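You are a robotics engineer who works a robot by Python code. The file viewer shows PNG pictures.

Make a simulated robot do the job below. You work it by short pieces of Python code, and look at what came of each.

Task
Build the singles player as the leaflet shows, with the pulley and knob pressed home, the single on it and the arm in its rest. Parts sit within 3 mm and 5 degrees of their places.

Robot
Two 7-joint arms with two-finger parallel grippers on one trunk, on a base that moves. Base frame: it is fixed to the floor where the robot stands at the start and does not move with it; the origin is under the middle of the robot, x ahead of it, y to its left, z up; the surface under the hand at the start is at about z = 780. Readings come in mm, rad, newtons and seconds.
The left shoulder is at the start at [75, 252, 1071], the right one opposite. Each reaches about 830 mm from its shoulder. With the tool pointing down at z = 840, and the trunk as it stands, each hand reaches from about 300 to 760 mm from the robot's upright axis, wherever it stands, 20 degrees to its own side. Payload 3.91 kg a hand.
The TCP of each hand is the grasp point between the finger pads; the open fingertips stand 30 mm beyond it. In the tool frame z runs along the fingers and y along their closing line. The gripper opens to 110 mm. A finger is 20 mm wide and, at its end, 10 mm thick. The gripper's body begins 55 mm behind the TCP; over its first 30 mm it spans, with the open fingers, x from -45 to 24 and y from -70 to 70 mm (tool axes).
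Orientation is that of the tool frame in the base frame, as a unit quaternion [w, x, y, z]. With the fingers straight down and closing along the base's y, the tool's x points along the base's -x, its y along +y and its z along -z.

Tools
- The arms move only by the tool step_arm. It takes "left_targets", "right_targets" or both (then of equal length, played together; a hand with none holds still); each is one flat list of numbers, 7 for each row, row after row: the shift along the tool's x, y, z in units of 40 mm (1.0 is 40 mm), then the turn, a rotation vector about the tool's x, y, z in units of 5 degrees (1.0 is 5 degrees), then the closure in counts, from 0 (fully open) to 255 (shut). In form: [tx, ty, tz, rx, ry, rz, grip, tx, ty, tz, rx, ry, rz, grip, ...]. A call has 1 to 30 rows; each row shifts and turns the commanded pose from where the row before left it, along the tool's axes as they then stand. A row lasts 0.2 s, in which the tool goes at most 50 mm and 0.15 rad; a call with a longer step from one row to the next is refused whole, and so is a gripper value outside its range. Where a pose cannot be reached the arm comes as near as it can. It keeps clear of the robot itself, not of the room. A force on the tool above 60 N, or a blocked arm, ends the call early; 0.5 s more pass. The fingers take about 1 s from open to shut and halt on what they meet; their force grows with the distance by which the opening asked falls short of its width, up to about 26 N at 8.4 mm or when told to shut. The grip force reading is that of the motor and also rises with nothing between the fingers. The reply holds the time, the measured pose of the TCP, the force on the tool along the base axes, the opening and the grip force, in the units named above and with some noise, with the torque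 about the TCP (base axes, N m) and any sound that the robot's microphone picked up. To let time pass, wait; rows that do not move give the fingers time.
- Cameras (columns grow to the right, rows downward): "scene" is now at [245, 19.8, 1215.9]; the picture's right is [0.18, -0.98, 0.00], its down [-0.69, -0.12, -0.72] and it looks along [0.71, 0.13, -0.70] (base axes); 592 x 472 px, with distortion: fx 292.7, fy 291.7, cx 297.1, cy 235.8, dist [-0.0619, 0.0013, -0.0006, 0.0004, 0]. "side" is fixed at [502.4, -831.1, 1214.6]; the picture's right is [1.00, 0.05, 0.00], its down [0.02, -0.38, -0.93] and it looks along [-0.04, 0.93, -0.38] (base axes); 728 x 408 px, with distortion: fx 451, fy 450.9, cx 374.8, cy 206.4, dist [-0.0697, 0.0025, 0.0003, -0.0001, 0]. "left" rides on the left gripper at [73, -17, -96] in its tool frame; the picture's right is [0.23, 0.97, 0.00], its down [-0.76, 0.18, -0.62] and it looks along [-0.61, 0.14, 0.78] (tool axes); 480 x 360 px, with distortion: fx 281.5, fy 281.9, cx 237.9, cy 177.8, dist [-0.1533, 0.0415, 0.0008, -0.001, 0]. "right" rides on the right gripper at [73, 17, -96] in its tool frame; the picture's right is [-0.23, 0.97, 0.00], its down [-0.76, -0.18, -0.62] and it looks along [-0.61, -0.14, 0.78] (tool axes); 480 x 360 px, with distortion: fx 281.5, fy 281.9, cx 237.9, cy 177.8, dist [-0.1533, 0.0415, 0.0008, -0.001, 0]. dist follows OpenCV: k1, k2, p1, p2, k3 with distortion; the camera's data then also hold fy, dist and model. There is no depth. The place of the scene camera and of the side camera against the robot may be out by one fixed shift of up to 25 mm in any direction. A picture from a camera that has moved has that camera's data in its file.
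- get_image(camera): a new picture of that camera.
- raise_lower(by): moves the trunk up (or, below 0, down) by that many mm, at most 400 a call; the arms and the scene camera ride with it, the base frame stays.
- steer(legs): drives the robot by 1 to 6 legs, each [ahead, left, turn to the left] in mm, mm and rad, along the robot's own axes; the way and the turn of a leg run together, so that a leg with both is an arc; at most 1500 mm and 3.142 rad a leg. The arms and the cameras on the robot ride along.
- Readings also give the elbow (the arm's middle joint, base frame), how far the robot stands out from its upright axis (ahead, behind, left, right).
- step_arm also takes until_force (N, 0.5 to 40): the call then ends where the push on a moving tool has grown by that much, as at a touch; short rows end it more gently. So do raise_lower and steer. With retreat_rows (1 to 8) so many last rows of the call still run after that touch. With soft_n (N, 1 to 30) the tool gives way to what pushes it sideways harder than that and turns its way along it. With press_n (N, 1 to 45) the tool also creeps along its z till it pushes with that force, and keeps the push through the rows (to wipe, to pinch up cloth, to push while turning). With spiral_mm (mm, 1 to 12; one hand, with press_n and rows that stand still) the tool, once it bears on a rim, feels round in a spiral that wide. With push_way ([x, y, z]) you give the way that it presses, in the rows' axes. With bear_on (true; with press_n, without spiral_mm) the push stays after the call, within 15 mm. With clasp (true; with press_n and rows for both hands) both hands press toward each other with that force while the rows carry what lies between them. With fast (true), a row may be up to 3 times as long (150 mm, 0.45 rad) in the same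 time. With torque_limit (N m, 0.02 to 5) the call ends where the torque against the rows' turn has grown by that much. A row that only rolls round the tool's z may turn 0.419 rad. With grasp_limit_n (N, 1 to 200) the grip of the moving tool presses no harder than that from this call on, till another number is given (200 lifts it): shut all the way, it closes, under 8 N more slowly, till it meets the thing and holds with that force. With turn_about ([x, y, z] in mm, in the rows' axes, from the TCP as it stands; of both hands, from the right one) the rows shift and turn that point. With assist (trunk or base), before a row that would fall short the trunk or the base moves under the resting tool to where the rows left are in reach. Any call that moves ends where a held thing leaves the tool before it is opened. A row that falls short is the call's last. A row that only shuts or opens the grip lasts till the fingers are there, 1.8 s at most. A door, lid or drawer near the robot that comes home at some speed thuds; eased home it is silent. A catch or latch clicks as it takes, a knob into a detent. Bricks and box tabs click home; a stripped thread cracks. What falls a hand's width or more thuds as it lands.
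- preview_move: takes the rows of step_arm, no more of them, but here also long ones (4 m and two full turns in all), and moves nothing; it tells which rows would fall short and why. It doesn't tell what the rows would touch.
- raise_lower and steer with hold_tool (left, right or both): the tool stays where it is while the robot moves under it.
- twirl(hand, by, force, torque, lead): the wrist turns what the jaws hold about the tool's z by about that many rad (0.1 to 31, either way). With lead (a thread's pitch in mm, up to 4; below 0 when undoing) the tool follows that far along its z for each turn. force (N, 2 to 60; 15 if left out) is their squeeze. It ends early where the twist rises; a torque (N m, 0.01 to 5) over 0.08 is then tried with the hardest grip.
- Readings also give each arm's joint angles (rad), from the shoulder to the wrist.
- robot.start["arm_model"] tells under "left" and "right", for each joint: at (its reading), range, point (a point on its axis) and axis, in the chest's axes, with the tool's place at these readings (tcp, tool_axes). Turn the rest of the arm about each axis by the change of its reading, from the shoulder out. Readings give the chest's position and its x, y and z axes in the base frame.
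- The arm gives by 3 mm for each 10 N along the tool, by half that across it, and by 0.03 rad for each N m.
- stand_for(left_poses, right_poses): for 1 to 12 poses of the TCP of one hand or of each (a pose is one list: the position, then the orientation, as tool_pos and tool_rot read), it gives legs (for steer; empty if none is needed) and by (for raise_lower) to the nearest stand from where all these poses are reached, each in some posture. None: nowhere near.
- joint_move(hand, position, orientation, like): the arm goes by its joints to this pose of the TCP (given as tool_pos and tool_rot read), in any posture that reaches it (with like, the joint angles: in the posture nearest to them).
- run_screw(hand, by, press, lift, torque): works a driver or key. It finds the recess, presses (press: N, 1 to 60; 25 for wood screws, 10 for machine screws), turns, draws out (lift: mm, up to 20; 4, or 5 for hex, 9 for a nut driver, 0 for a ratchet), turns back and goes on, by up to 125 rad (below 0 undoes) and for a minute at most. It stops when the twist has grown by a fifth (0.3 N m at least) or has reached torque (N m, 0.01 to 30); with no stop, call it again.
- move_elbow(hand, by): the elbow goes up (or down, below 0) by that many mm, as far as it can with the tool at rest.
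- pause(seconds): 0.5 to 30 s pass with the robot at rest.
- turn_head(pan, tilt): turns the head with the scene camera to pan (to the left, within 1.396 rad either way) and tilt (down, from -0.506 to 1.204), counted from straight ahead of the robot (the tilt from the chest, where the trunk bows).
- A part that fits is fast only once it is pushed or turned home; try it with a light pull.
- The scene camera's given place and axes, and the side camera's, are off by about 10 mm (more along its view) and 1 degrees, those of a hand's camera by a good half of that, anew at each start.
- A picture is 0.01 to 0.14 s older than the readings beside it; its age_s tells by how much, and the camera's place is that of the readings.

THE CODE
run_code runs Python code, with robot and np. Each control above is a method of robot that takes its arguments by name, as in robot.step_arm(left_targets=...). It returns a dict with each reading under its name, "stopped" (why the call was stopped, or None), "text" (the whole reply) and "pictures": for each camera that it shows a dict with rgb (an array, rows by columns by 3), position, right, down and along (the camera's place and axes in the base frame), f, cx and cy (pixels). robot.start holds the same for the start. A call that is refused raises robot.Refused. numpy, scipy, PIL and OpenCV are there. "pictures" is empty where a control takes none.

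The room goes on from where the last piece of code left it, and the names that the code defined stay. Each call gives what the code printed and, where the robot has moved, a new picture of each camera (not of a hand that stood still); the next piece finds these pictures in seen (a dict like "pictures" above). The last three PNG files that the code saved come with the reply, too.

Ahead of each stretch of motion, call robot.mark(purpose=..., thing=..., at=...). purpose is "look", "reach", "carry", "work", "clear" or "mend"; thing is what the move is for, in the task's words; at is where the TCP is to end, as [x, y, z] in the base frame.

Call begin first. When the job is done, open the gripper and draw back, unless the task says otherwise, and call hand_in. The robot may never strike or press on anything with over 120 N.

Request:
begin()

```text
The code runs in /workdir/runs/start0.
time_s: 0.0
left_tool_pos: [377.7, 433.8, 1084.2]
left_tool_rot: [0.0, 0.0, 1.0, 0.0]
left_ft_force: [-0.1, -0.6, 0.6]
left_ft_torque: [-0.01, -0.01, -0.03]
left_width: 110.2
left_grip_force: 0.0
left_joint angles: [0.595, 2.007, 0.298, 1.957, 2.107, -1.696, 0.478]
left_elbow: [97.9, 554.5, 1221.2]
right_tool_pos: [432.4, 25.1, 1087.5]
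right_tool_rot: [0.0, 0.001, 1.0, 0.0]
right_ft_force: [-0.3, 0.2, 0.8]
right_ft_torque: [-0.02, -0.02, -0.01]
right_width: 109.7
right_grip_force: 0.0
right_joint angles: [2.295, 0.077, -1.138, 1.569, 1.759, -2.011, 1.573]
right_elbow: [401.2, -251.6, 1142.9]
trunk travel left (down, up): [-335.0, 180.0]
robot x, y, heading: [-1.2, -0.3, 0.001]
stands out: [488.0, 310.0, 628.0, 321.0]
chest position: [58.7, -0.7, 1082.0]
chest axes: [[0.8509, 0.0, -0.5253], [0.0, 1.0, 0.0], [0.5253, 0.0, 0.8509]]
head pan, tilt: [0.18, 0.771]
at 0 s; pictures: scene, right, left, side
```

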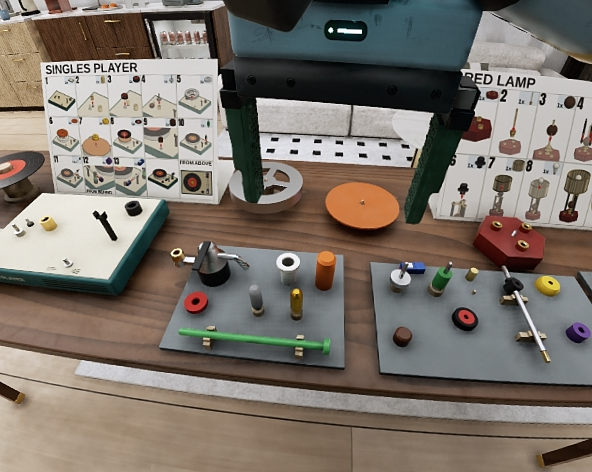

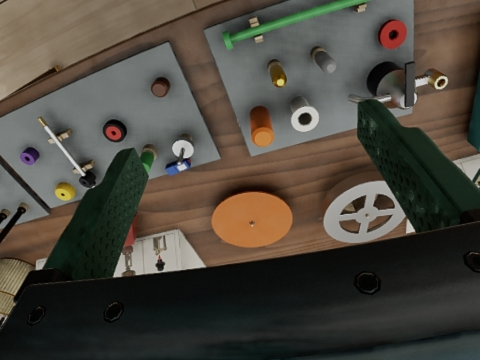

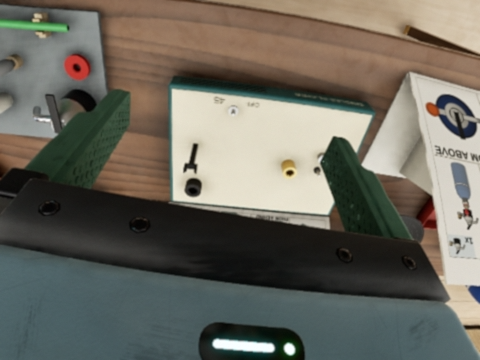

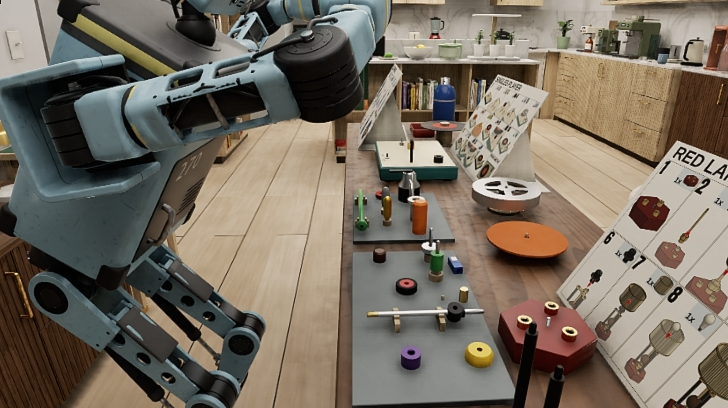

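```python
import cv2, os
from PIL import Image
print(os.getcwd())
print(robot.start.keys())
for k,v in robot.start['pictures'].items():
    print(k, {kk:(vv if kk!='rgb' else vv.shape) for kk,vv in v.items()})
print(robot.start['arm_model'])
def crop(p, box, s=4, name='c.png'):
    rgb = p['rgb'] if isinstance(p,dict) else p
    im=Image.fromarray(np.asarray(rgb).astype(np.uint8)).crop(box)
    im=im.resize((int(im.width*s),int(im.height*s)),Image.LANCZOS); im.save(name)
crop(robot.start['pictures']['scene'],(30,50,230,210),6,'leaf.png')
```

```text
/workdir/runs/start0
dict_keys(['stopped', 'text', 'time_s', 'left_tool_pos', 'left_tool_rot', 'left_ft_force', 'left_ft_torque', 'left_width', 'left_grip_force', 'left_joint angles', 'left_elbow', 'right_tool_pos', 'right_tool_rot', 'right_ft_force', 'right_ft_torque', 'right_width', 'right_grip_force', 'right_joint angles', 'right_elbow', 'trunk travel left (down, up)', 'robot x, y, heading', 'stands out', 'chest position', 'chest axes', 'head pan, tilt', 'pictures', 'arm_model'])
scene {'position': array([ 245. ,   19.8, 1215.9]), 'right': array([ 0.1787, -0.9839,  0.    ]), 'down': array([-0.6858, -0.1246, -0.7171]), 'along': array([ 0.7055,  0.1282, -0.697 ]), 'f': 292.7, 'cx': 297.1, 'cy': 235.8, 'fy': 291.7, 'dist': array([-0.0619,  0.0013, -0.0006,  0.0004,  0.    ]), 'model': 'radial', 'age_s': 0.024, 'rgb': (472, 592, 3)}
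right {'position': array([ 358.1,   40.9, 1182.6]), 'right': array([ 2.297e-01,  9.732e-01, -3.000e-04]), 'down': array([ 0.7611, -0.1795,  0.6233]), 'along': array([ 0.6065, -0.1434, -0.782 ]), 'f': 281.5, 'cx': 237.9, 'cy': 177.8, 'fy': 281.9, 'dist': array([-0.1533,  0.0415,  0.0008, -0.001 ,  0.    ]), 'model': 'radial', 'age_s': 0.019, 'rgb': (360, 480, 3)}
left {'position': array([ 305.8,  416.3, 1180.6]), 'right': array([-0.2285,  0.9736, -0.0024]), 'down': array([0.761 , 0.1801, 0.6233]), 'along': array([ 0.6072,  0.1405, -0.782 ]), 'f': 281.5, 'cx': 237.9, 'cy': 177.8, 'fy': 281.9, 'dist': array([-0.1533,  0.0415,  0.0008, -0.001 ,  0.    ]), 'model': 'radial', 'age_s': 0.026, 'rgb': (360, 480, 3)}
side {'position': array([ 502.4, -831.1, 1214.6]), 'right': array([0.9989, 0.0461, 0.    ]), 'down': array([ 0.0174, -0.377 , -0.926 ]), 'along': array([-0.0427,  0.9251, -0.3774]), 'f': 451.0, 'cx': 374.8, 'cy': 206.4, 'fy': 450.9, 'dist': array([-0.0697,  0.0025,  0.0003, -0.0001,  0.    ]), 'model': 'radial', 'age_s': 0.095, 'rgb': (408, 728, 3)}
{'left': {'at': [0.59603, 2.00643, 0.29775, 1.95634, 2.10591, -1.69681, 0.47752], 'range': [[-1.15192, 2.96706], [-0.40143, 2.56563], [-2.56563, 2.56563], [0.03491, 2.51327], [-2.86234, 2.86234], [-2.00713, 2.00713], [-3.00197, 3.00197]], 'point': [[20.0, 182.0, 0.0], [20.0, 252.0, 0.0], [-3.6, 342.5, 34.9], [-39.6, 550.0, 138.9], [28.3, 529.0, 213.2], [171.2, 433.8, 332.2], [200.1, 433.8, 285.4]], 'axis': [[0.0, -1.0, 0.0], [0.8276, 0.0, 0.5613], [0.2369, -0.9066, -0.3492], [0.7293, 0.4034, -0.5526], [-0.6839, 0.4557, -0.5698], [-0.3907, -0.8883, -0.2414], [-0.5254, -0.0001, 0.8509]], 'slides': [False, False, False, False, False, False, False], 'tcp': [271.0, 433.9, 170.6], 'tool_axes': [[-0.8509, -0.0004, -0.5254], [-0.0004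, 1.0, -0.0001], [0.5254, 0.0001, -0.8509]]}, 'right': {'at': [2.29563, 0.07732, -1.13813, 1.56957, 1.75964, -2.00992, 1.57237], 'range': [[-1.15192, 2.96706], [-0.40143, 2.56563], [-2.56563, 2.56563], [0.03491, 2.51327], [-2.86234, 2.86234], [-2.00713, 2.00713], [-3.00197, 3.00197]], 'point': [[20.0, -182.0, 0.0], [20.0, -252.0, 0.0], [94.5, -259.7, 66.0], [261.6, -250.5, 230.8], [261.9, -163.9, 286.1], [215.0, 25.2, 361.6], [243.9, 25.2, 314.8]], 'axis': [[0.0, -1.0, 0.0], [0.6631, 0.0, -0.7486], [0.7463, -0.0772, 0.6611], [-0.6262, -0.418, 0.6581], [-0.2246, 0.9051, 0.3611], [0.8509, 0.0015, 0.5253], [0.5253, 0.0001, -0.8509]], 'slides': [False, False, False, False, False, False, False], 'tcp': [314.8, 25.2, 199.9], 'tool_axes': [[-0.8509, 0.0, -0.5253], [0.0, 1.0, 0.0001], [0.5253, 0.0001, -0.8509]]}}
at 0 s; pictures: leaf.png
```

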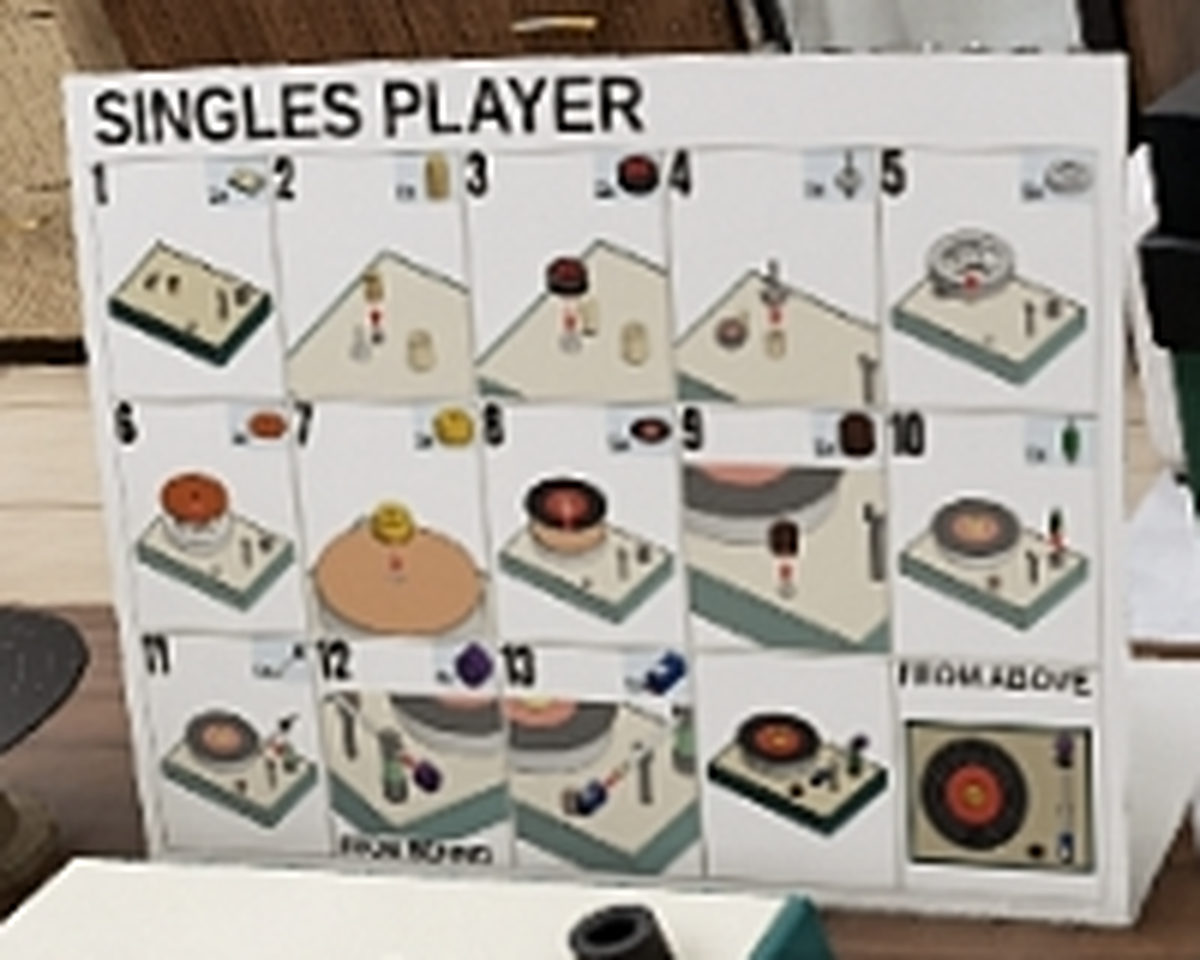

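```python
P=robot.start['pictures']
crop(P['scene'],(340,170,592,400),5,'a.png')
crop(P['side'],(330,100,620,408),4,'b.png')
crop(P['right'],(0,20,300,260),4,'c.png')
```

```text
at 0 s; pictures: a.png, b.png, c.png
```

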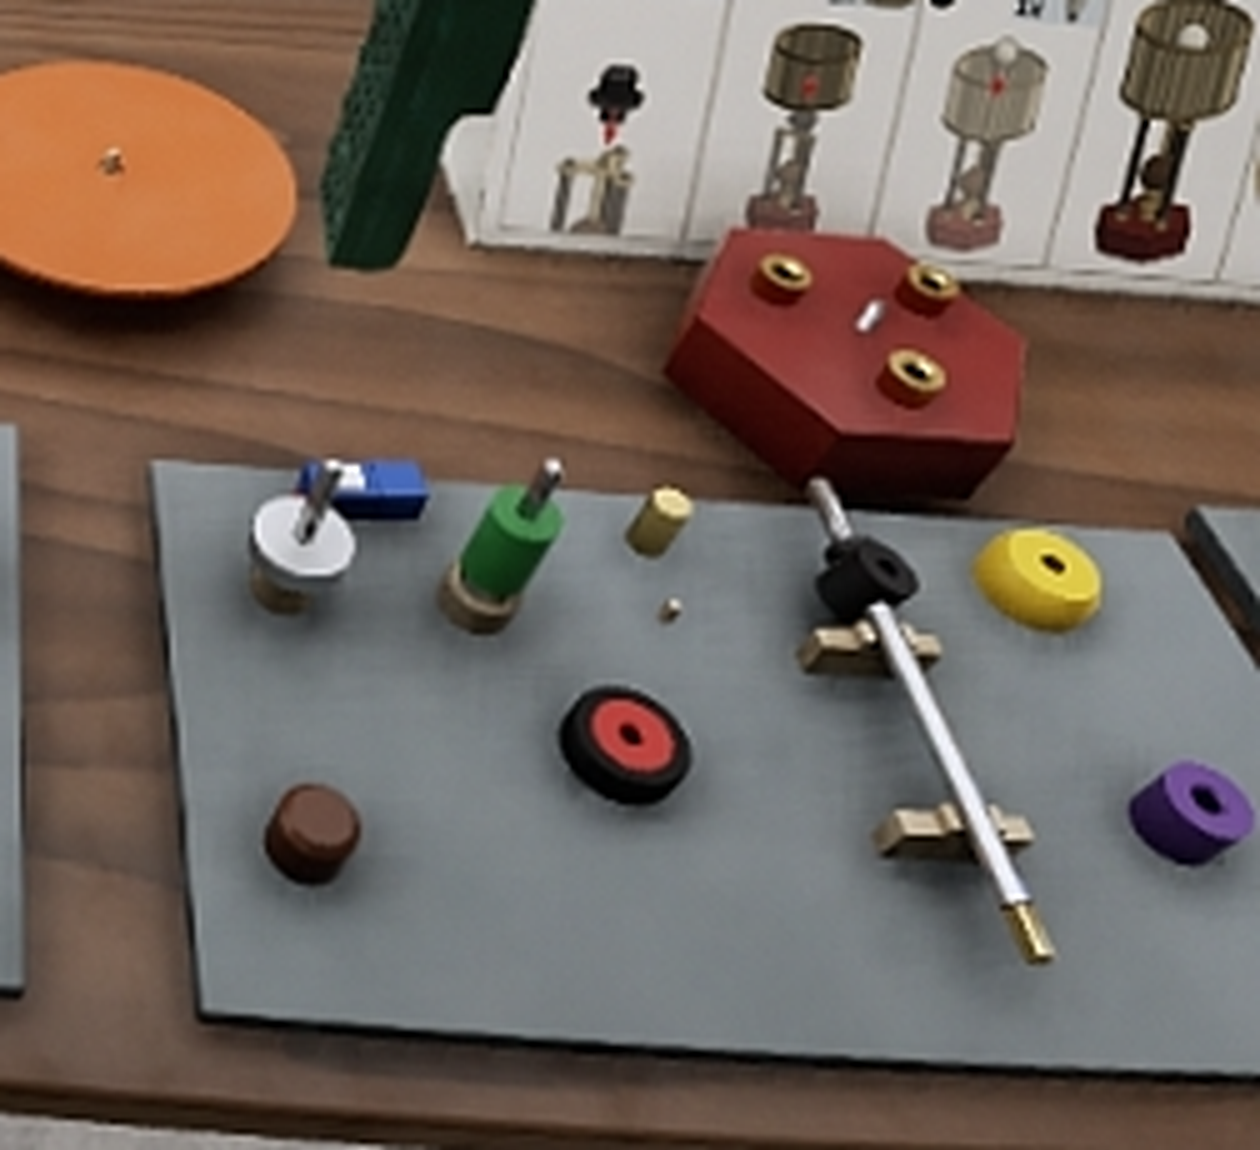

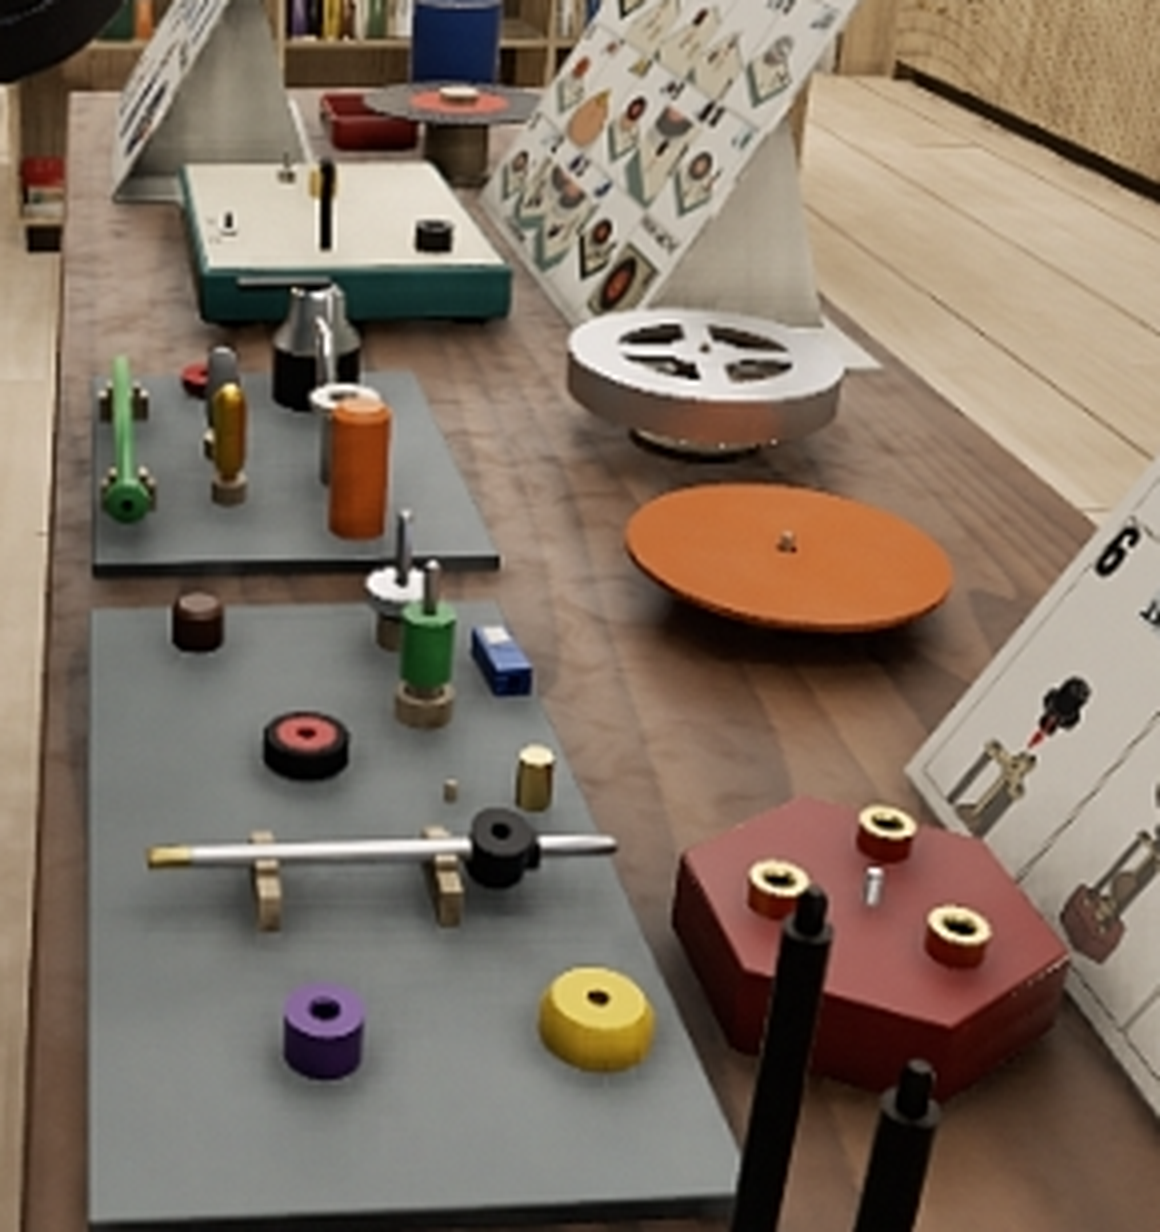

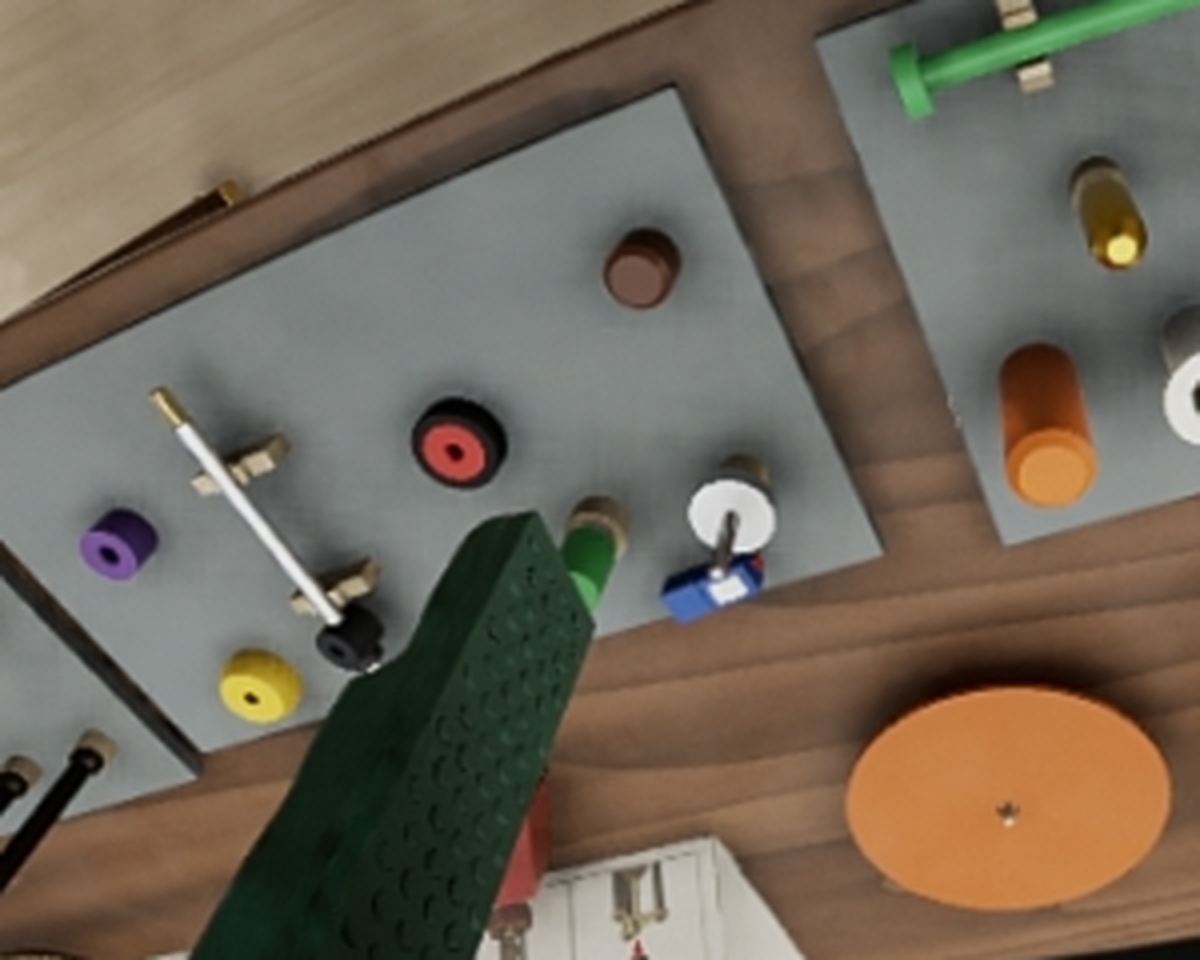

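```python
from scipy.spatial.transform import Rotation as Rot
from scipy.optimize import least_squares
np.set_printoptions(precision=2,suppress=True,linewidth=160)
def KD(p):
    return np.array([[p['f'],0,p['cx']],[0,p['fy'],p['cy']],[0,0,1.]]), np.array(p['dist'],float)
def camR(p):
    M=np.array([p['right'],p['down'],p['along']],float).T
    u,s,vt=np.linalg.svd(M); return u@vt
def ray(p,uv):
    K,D=KD(p)
    x=cv2.undistortPointsIter(np.array(uv,float).reshape(-1,1,2),K,D,None,None,(cv2.TERM_CRITERIA_COUNT|cv2.TERM_CRITERIA_EPS,100,1e-9)).reshape(-1,2)
    d=(camR(p)@np.c_[x,np.ones(len(x))].T).T
    d/=np.linalg.norm(d,axis=1)[:,None]
    return d[0] if np.ndim(uv)==1 else d
def proj(p,X):
    K,D=KD(p); X2=np.atleast_2d(np.array(X,float))
    c=(X2-np.array(p['position']))@camR(p)
    x=c[:,0]/c[:,2]; y=c[:,1]/c[:,2]; r2=x*x+y*y
    k=1+D[0]*r2+D[1]*r2*r2+D[4]*r2**3
    xd=x*k+2*D[2]*x*y+D[3]*(r2+2*x*x); yd=y*k+D[2]*(r2+2*y*y)+2*D[3]*x*y
    o=np.c_[K[0,0]*xd+K[0,2],K[1,1]*yd+K[1,2]]
    return o[0] if np.ndim(X)==1 else o
def onz(p,uv,z):
    d=ray(p,uv); o=np.array(p['position'],float)
    if d.ndim==1: return o+d*(z-o[2])/d[2]
    return o+d*((z-o[2])/d[:,2])[:,None]
def tri(obs):
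    A=np.zeros((3,3)); b=np.zeros(3)
    for p,uv in obs:
        d=ray(p,uv); M=np.eye(3)-np.outer(d,d); A+=M; b+=M@np.array(p['position'])
    X=np.linalg.solve(A,b)
    return X,[np.round(proj(p,X)-uv,1) for p,uv in obs]
S0,R0,L0,D0=P['scene'],P['right'],P['left'],P['side']
for n,s,d,r in [('knob',(403.5,333),(379.5,251.5),(159,89)),('idler',(466,317),(406.5,283.3),(113.7,133)),('yellow',(550.5,282.7),(479.5,349.3),(63,194.5)),('purple',(581.3,329.6),(411,352.3),(27.3,158.5)),('matpin',(362.5,201.5),(526.7,234.5),(252,224)),('traycorner',(380,372.5),(353,251.7),(168.5,41.5)),('spindle',(406.4,263.2),(431.3,228.3),(179.6,163))]:
    print(n,tri([(S0,s),(D0,d),(R0,r)]))
robot.mark(purpose='look',thing='leaflet and player base',at=[377.7,433.8,1084.2])
r=robot.turn_head(pan=0.85,tilt=0.62)
print(r['text'])
```

```text
knob (array([471.32, -94.39, 822.34]), [array([-1.3, -0.5]), array([-3.1,  1. ]), array([0.6, 4.1])])
idler (array([ 519.19, -193.95,  816.22]), [array([-2.5, -1.2]), array([-3.6,  1.6]), array([-0.6,  3.4])])
yellow (array([ 611.28, -357.94,  818.45]), [array([-3.8, -1. ]), array([-4.7,  2.9]), array([-1.6,  3.4])])
purple (array([ 520.83, -368.85,  820.97]), [array([-4.4, -2. ]), array([-5.3,  2.3]), array([-1.4,  3. ])])
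matpin (array([759.8 , -26.71, 828.74]), [array([-1.3,  2. ]), array([-2.1,  1.7]), array([-0.1,  5.3])])
traycorner (array([417.95, -63.98, 804.48]), [array([-1.1, -2.4]), array([-3.6,  1. ]), array([0.9, 3.3])])
spindle (array([565.04, -92.28, 869.09]), [array([-2.1,  0.1]), array([-2.8,  1.7]), array([-0.5,  4.8])])
time_s: 1.4
left_tool_pos: [377.7, 433.8, 1084.2]
left_tool_rot: [0.0, 0.0, 1.0, 0.0]
left_ft_force: [0.5, -0.4, -0.2]
left_ft_torque: [-0.01, 0.0, 0.01]
left_width: 110.2
left_grip_force: 0.0
left_joint angles: [0.595, 2.007, 0.298, 1.957, 2.107, -1.696, 0.478]
left_elbow: [97.9, 554.5, 1221.2]
right_tool_pos: [432.4, 25.1, 1087.5]
right_tool_rot: [0.0, 0.001, 1.0, 0.0]
right_ft_force: [0.5, 0.1, 0.2]
right_ft_torque: [-0.02, 0.0, 0.03]
right_width: 109.7
right_grip_force: 0.0
right_joint angles: [2.295, 0.077, -1.138, 1.569, 1.759, -2.011, 1.573]
right_elbow: [401.2, -251.6, 1142.9]
trunk travel left (down, up): [-335.0, 180.0]
robot x, y, heading: [-1.2, -0.3, 0.001]
stands out: [488.0, 310.0, 628.0, 321.0]
chest position: [58.7, -0.7, 1082.0]
chest axes: [[0.8509, 0.0, -0.5253], [0.0, 1.0, 0.0], [0.5253, 0.0, 0.8509]]
head pan, tilt: [0.85, 0.62]
at 1 s; pictures: scene, side
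```

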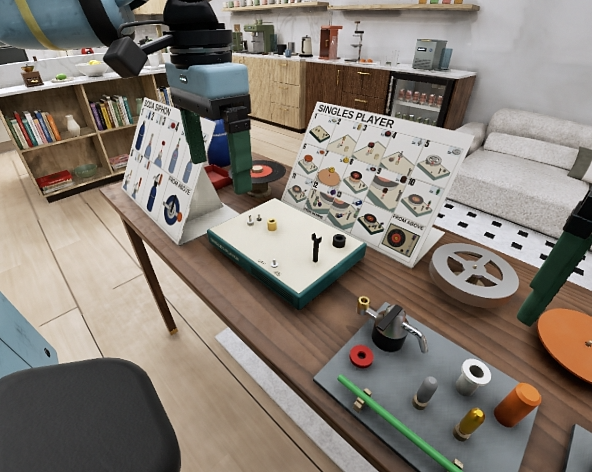

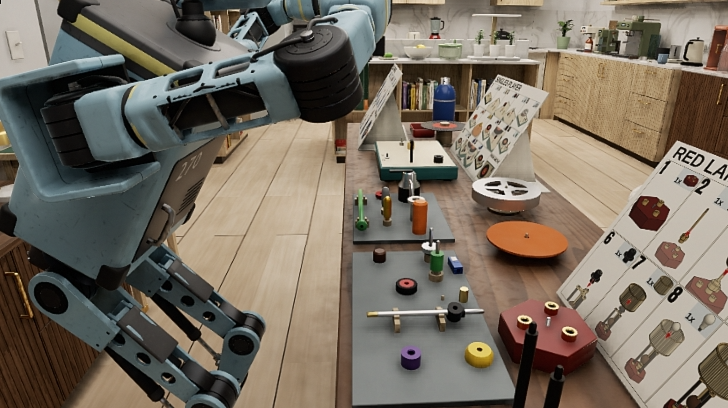

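```python
import time
def grab(cam,n=6):
    ps=[]
    for i in range(n):
        r=robot.get_image(camera=cam); ps.append(r['pictures'][cam])
    p=dict(ps[-1]); p['rgb']=np.clip(np.mean([q['rgb'].astype(float) for q in ps],0)+.5,0,255).astype(np.uint8)
    for k in ('position','right','down','along'): p[k]=np.mean([q[k] for q in ps],0)
    p['r']={k:v for k,v in r.items() if k!='pictures'}
    return p
t=time.time()
S1=grab('scene'); D1=grab('side'); L1=grab('left'); R1=grab('right')
print(time.time()-t)
print(L1['r'])
print(L1['position'],L0['position'],R1['position'],R0['position'])
crop(S1,(270,90,480,280),6,'a.png')
crop(S1,(195,150,380,320),6,'b.png')
crop(L1,(150,60,400,240),5,'c.png')
```

```text
9.786336898803711
{'stopped': None, 'text': 'taken', 'taken': ''}
[ 305.8  416.3 1180.6] [ 305.8  416.3 1180.6] [ 358.1   40.9 1182.6] [ 358.1   40.9 1182.6]
at 1 s; pictures: a.png, b.png, c.png
```

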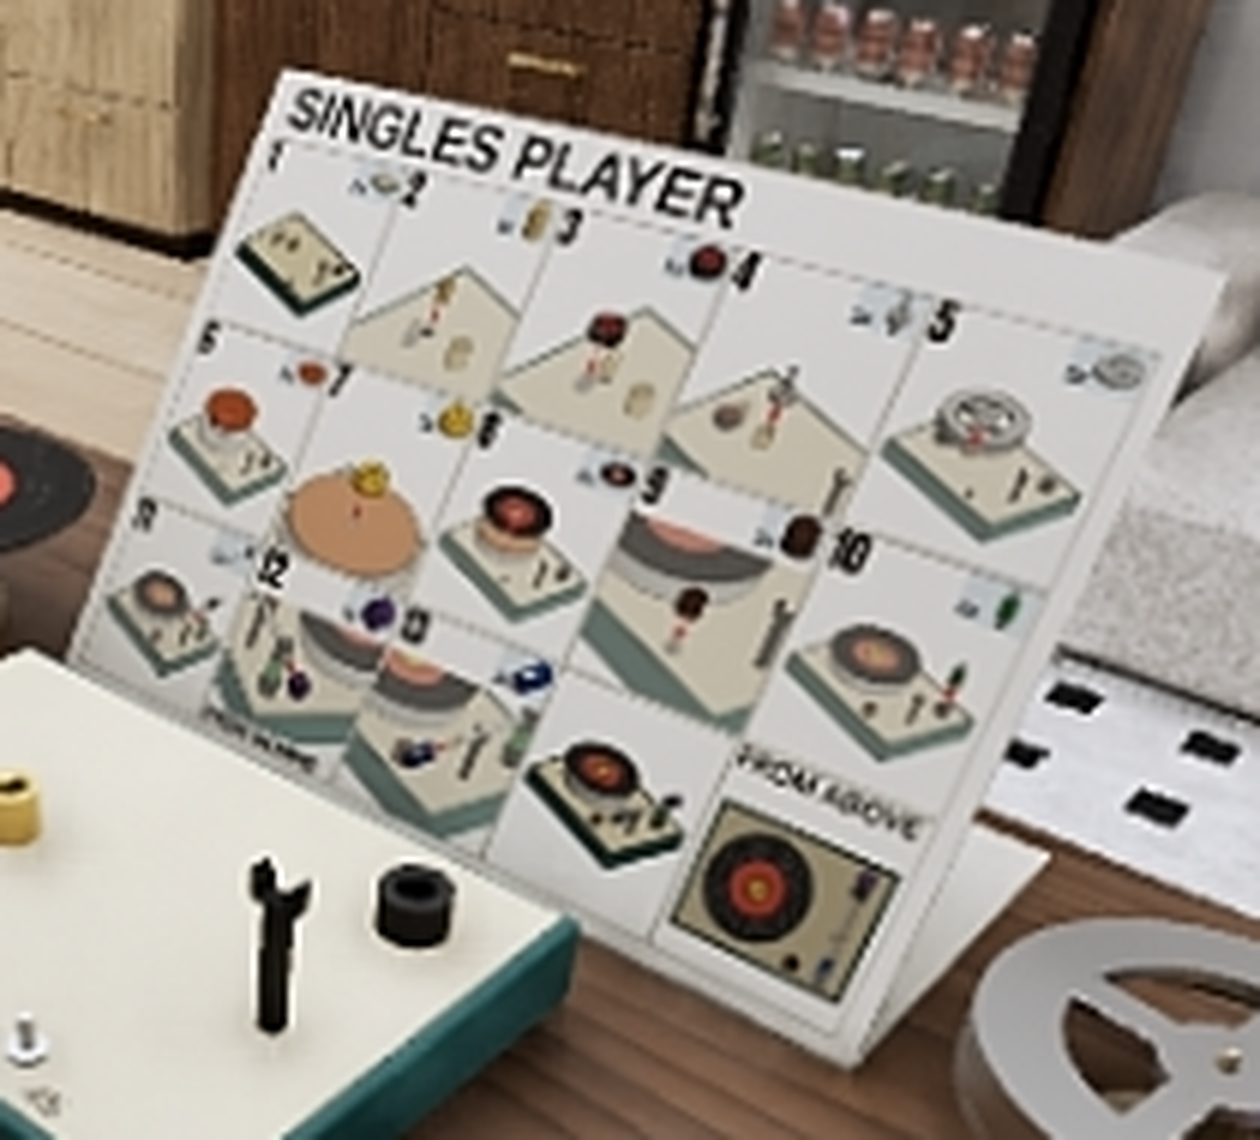

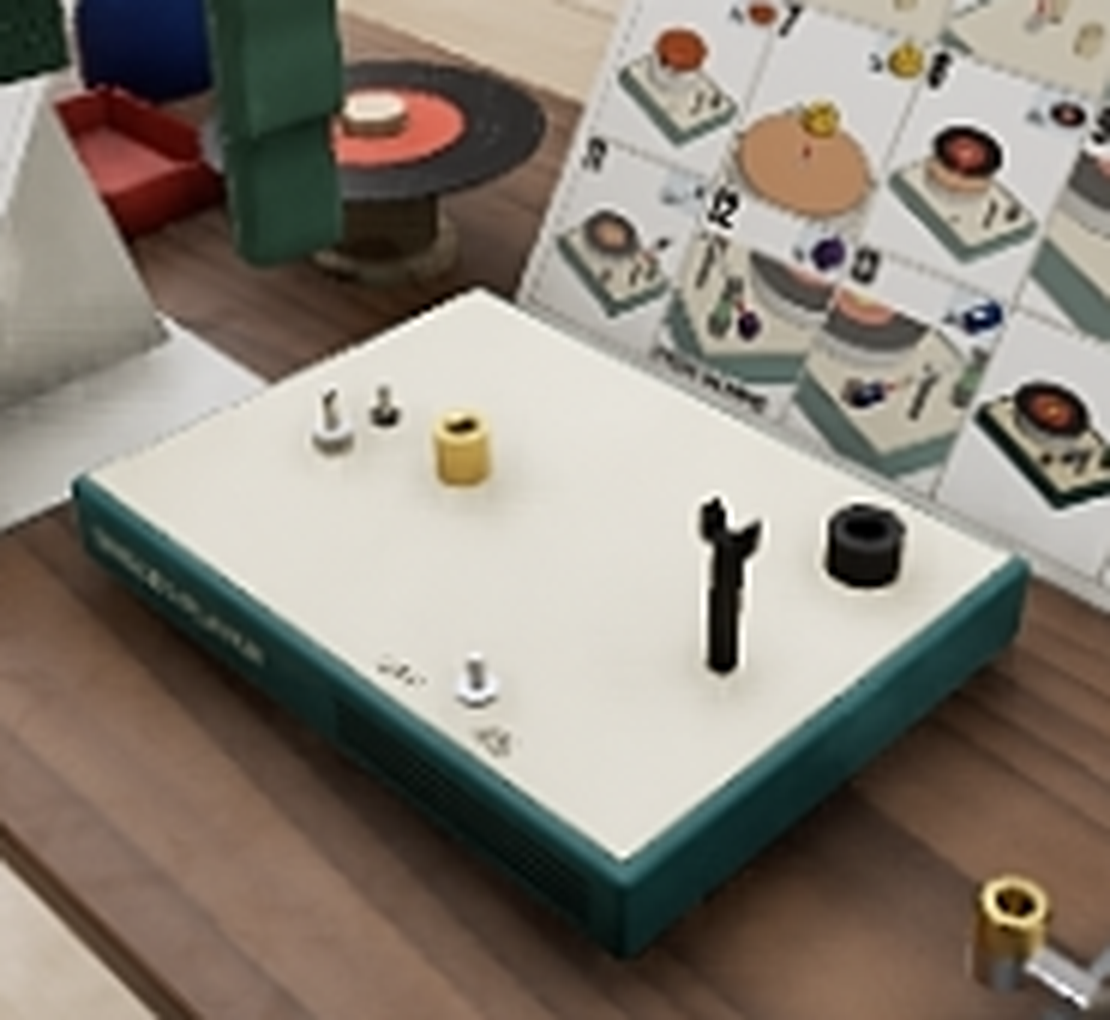

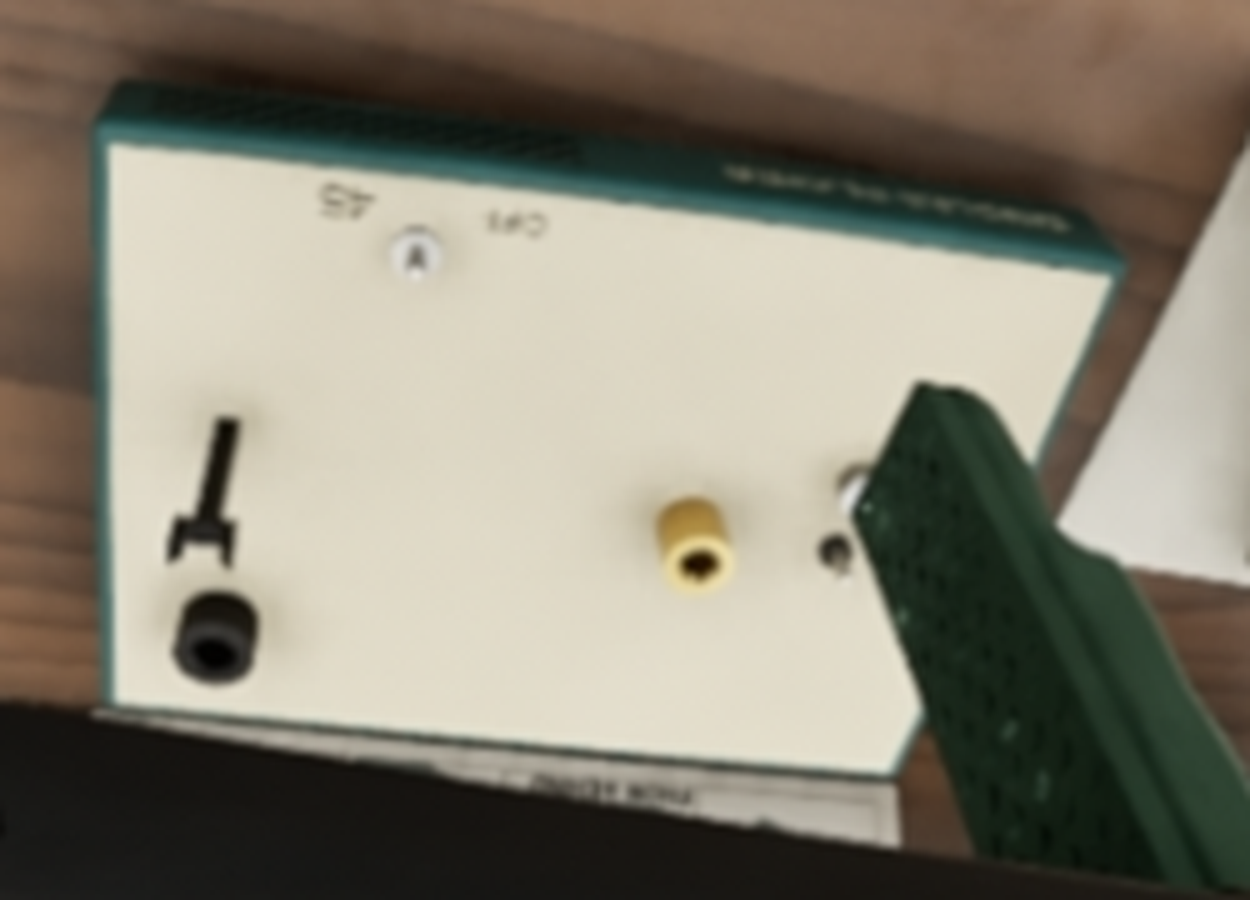

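```python
def cc(box,s): return lambda u,v: np.array([box[0]+u/s-.5, box[1]+v/s-.5])
a=cc((340,170),5); b=cc((330,100),4); c=cc((0,20),4); d=cc((195,150),6); e=cc((150,60),5)
OBS={
'knob':[(S0,a(318,818)),(D0,b(198,604)),(R0,c(637,277))],
'idler':[(S0,a(630,735)),(D0,b(306,733)),(R0,c(455,452))],
'yellow':[(S0,a(1052,563)),(D0,b(598,997)),(R0,c(251,698))],
'purple':[(S0,a(1206,798)),(D0,b(324,1009)),(R0,c(109,554))],
'pulley':[(S0,a(672,503)),(D0,b(536,756))],
'spindle':[(S0,a(332,466)),(D0,b(405,512)),(R0,c(718,572))],
'pillar':[(S0,a(552,466)),(D0,b(432,563))],
'matpin':[(S0,a(112,157)),(D0,b(787,536)),(R0,c(1009,818))],
'tNL':[(S0,a(200,1012)),(D0,b(92,608)),(R0,c(674,86))],
'tFL':[(S0,a(152,462)),(D0,b(497,603)),(R0,c(882,553))],
'tFR':[(S0,a(1175,535)),(R0,c(203,752))],
'peg':[(S0,a(673,604)),(D0,b(451,782))],
'armhub':[(S0,a(886,570)),(D0,b(500,831)),(R0,c(338,650))],
'armtip':[(S0,a(1042,958)),(D0,b(148,857)),(R0,c(158,393))],
'armrear':[(S0,a(818,484)),(D0,b(616,845))],
'cNR':[(S1,d(622,858)),(L1,e(108,143)),(D0,b(210,265))],
'cFR':[(S1,d(1011,556)),(L1,e(114,702)),(D0,b(503,265)),(S0,cc((30,50),6)(786,898))],
'cFL':[(S1,d(478,288)),(L1,e(893,775)),(D0,b(430,163)),(S0,cc((30,50),6)(78,858))],
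'cNL':[(S1,d(84,479)),(L1,e(1114,274)),(D0,b(187,165))],
'bearing':[(S1,d(461,424)),(L1,e(699,563))],
'socket':[(S1,d(868,522)),(L1,e(212,652)),(D0,b(434,226)),(S0,cc((30,50),6)(612,928))],
'kpinb':[(S1,d(477,685)),(L1,e(416,253))],
'mpinb':[(S1,d(385,410)),(L1,e(835,551))],
'restb':[(S1,d(722,664)),(L1,e(228,425)),(D0,b(325,248))],
'platter':[(S1,cc((270,90),6)(1229,1060)),(D0,b(706,345)),(R0,np.array([366.5,214.]))],
}
def adj(p,x):
    q=dict(p); Rm=camR(p); q['position']=np.array(p['position'])+Rm@x[:3]
    R2=Rm@Rot.from_rotvec(x[3:6]).as_matrix(); q['right'],q['down'],q['along']=R2.T
    return q
cid={id(S0):0,id(S1):0,id(D0):1,id(R0):2,id(L1):3}
names=list(OBS)
X0=np.array([tri(OBS[n])[0] for n in names])
def camv(p,x):
    i=cid[id(p)]; q=adj(p,x[6*i:6*i+6])
    if i<2: q['position']=q['position']+x[24:27]
    return q
def res(x):
    X=x[27:].reshape(-1,3); o=[]
    cams={id(p):camv(p,x) for p in (S0,S1,D0,R0,L1)}
    for n,Xi in zip(names,X):
        for p,uv in OBS[n]: o+=list((proj(cams[id(p)],Xi)-uv)/0.4)
    for i,(sp,sr) in enumerate([(7,.012),(7,.012),(3.5,.007),(3.5,.007)]):
        o+=list(x[6*i:6*i+3]/sp)+list(x[6*i+3:6*i+6]/sr)
    o+=list(x[24:27]/12)
    return np.array(o)
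sol=least_squares(res,np.r_[np.zeros(27),X0.ravel()],x_scale='jac')
print(sol.cost); x=sol.x
for i in range(4): print(x[6*i:6*i+3],np.degrees(x[6*i+3:6*i+6]))
print(x[24:27])
PT=dict(zip(names,x[27:].reshape(-1,3)))
for n in names: print(n,PT[n])
xba=x[:27].copy()
```

```text
26.424762031237567
[10.14 -1.49  8.22] [-0.89 -0.43 -0.63]
[-5.98  2.56  0.96] [-0.08 -0.1   0.1 ]
[-1.24 -3.04  3.24] [-0.02  0.37  0.25]
[ 0.3   4.18 -3.84] [-0.45  0.04  0.03]
[ -1.63   7.33 -13.85]
knob [467.16 -93.36 811.78]
idler [ 515.17 -191.49  805.45]
yellow [ 606.98 -352.33  807.39]
purple [ 517.78 -364.44  810.21]
pulley [ 604.04 -218.95  814.17]
spindle [559.74 -90.14 858.37]
pillar [ 565.91 -154.05  864.88]
matpin [752.11 -23.32 817.85]
tNL [414.38 -64.28 792.59]
tFL [609.86 -47.18 791.06]
tFR [ 645.23 -423.    789.69]
peg [ 571.69 -218.03  800.73]
armhub [ 582.24 -280.33  821.12]
armtip [ 457.14 -289.86  813.29]
armrear [ 625.39 -274.78  812.08]
cNR [458.16 362.04 832.71]
cFR [660.61 382.11 831.09]
cFL [633.54 664.5  830.92]
cNL [428.64 641.17 832.35]
bearing [540.15 550.37 854.28]
socket [614.63 412.76 849.34]
kpinb [470.24 447.61 834.93]
mpinb [536.4  597.01 838.98]
restb [538.13 405.37 833.14]
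platter [754.87 184.74 841.49]
at 1 s; pictures: none, as the robot has not moved
```

```python
S0c,S1c,D0c,R0c,L1c=[camv(p,xba) for p in (S0,S1,D0,R0,L1)]
crop(D1,(455,165,585,275),9,'a.png')
crop(D1,(350,95,490,190),9,'b.png')
crop(S0,(150,150,420,375),4.5,'c.png')
def Rdown(yaw=0,tilt=0,roll=0):
    # tool pointing down; tilt>0 tips the fingers toward heading yaw; roll about tool z (deg)
    return Rot.from_euler('z',yaw,degrees=True)*Rot.from_euler('y',180-tilt,degrees=True)*Rot.from_euler('z',roll,degrees=True)
def q_of(R): q=R.as_quat(); return [float(q[3]),float(q[0]),float(q[1]),float(q[2])]
def R_of(q): return Rot.from_quat([q[1],q[2],q[3],q[0]])
poses=[[604,-219,825]+q_of(Rdown(-20)),[607,-352,822]+q_of(Rdown(-20)),[518,-364,822]+q_of(Rdown(-20)),[467,-93,822]+q_of(Rdown(0)),
[536,597,870]+q_of(Rdown(30)),[510,605,930]+q_of(Rdown(30)),[470,447,865]+q_of(Rdown(30)),[615,413,920]+q_of(Rdown(5)),[755,185,860]+q_of(Rdown(0)),[607,-352,930]+q_of(Rdown(-20))]
print(robot.stand_for(right_poses=poses)['text'])
```

```text
legs: [[300.0, 300.0, 0.0], [0.0, 0.0, 0.524]]
by: 100.0
at 1 s; pictures: scene, side, a.png, b.png, c.png
```

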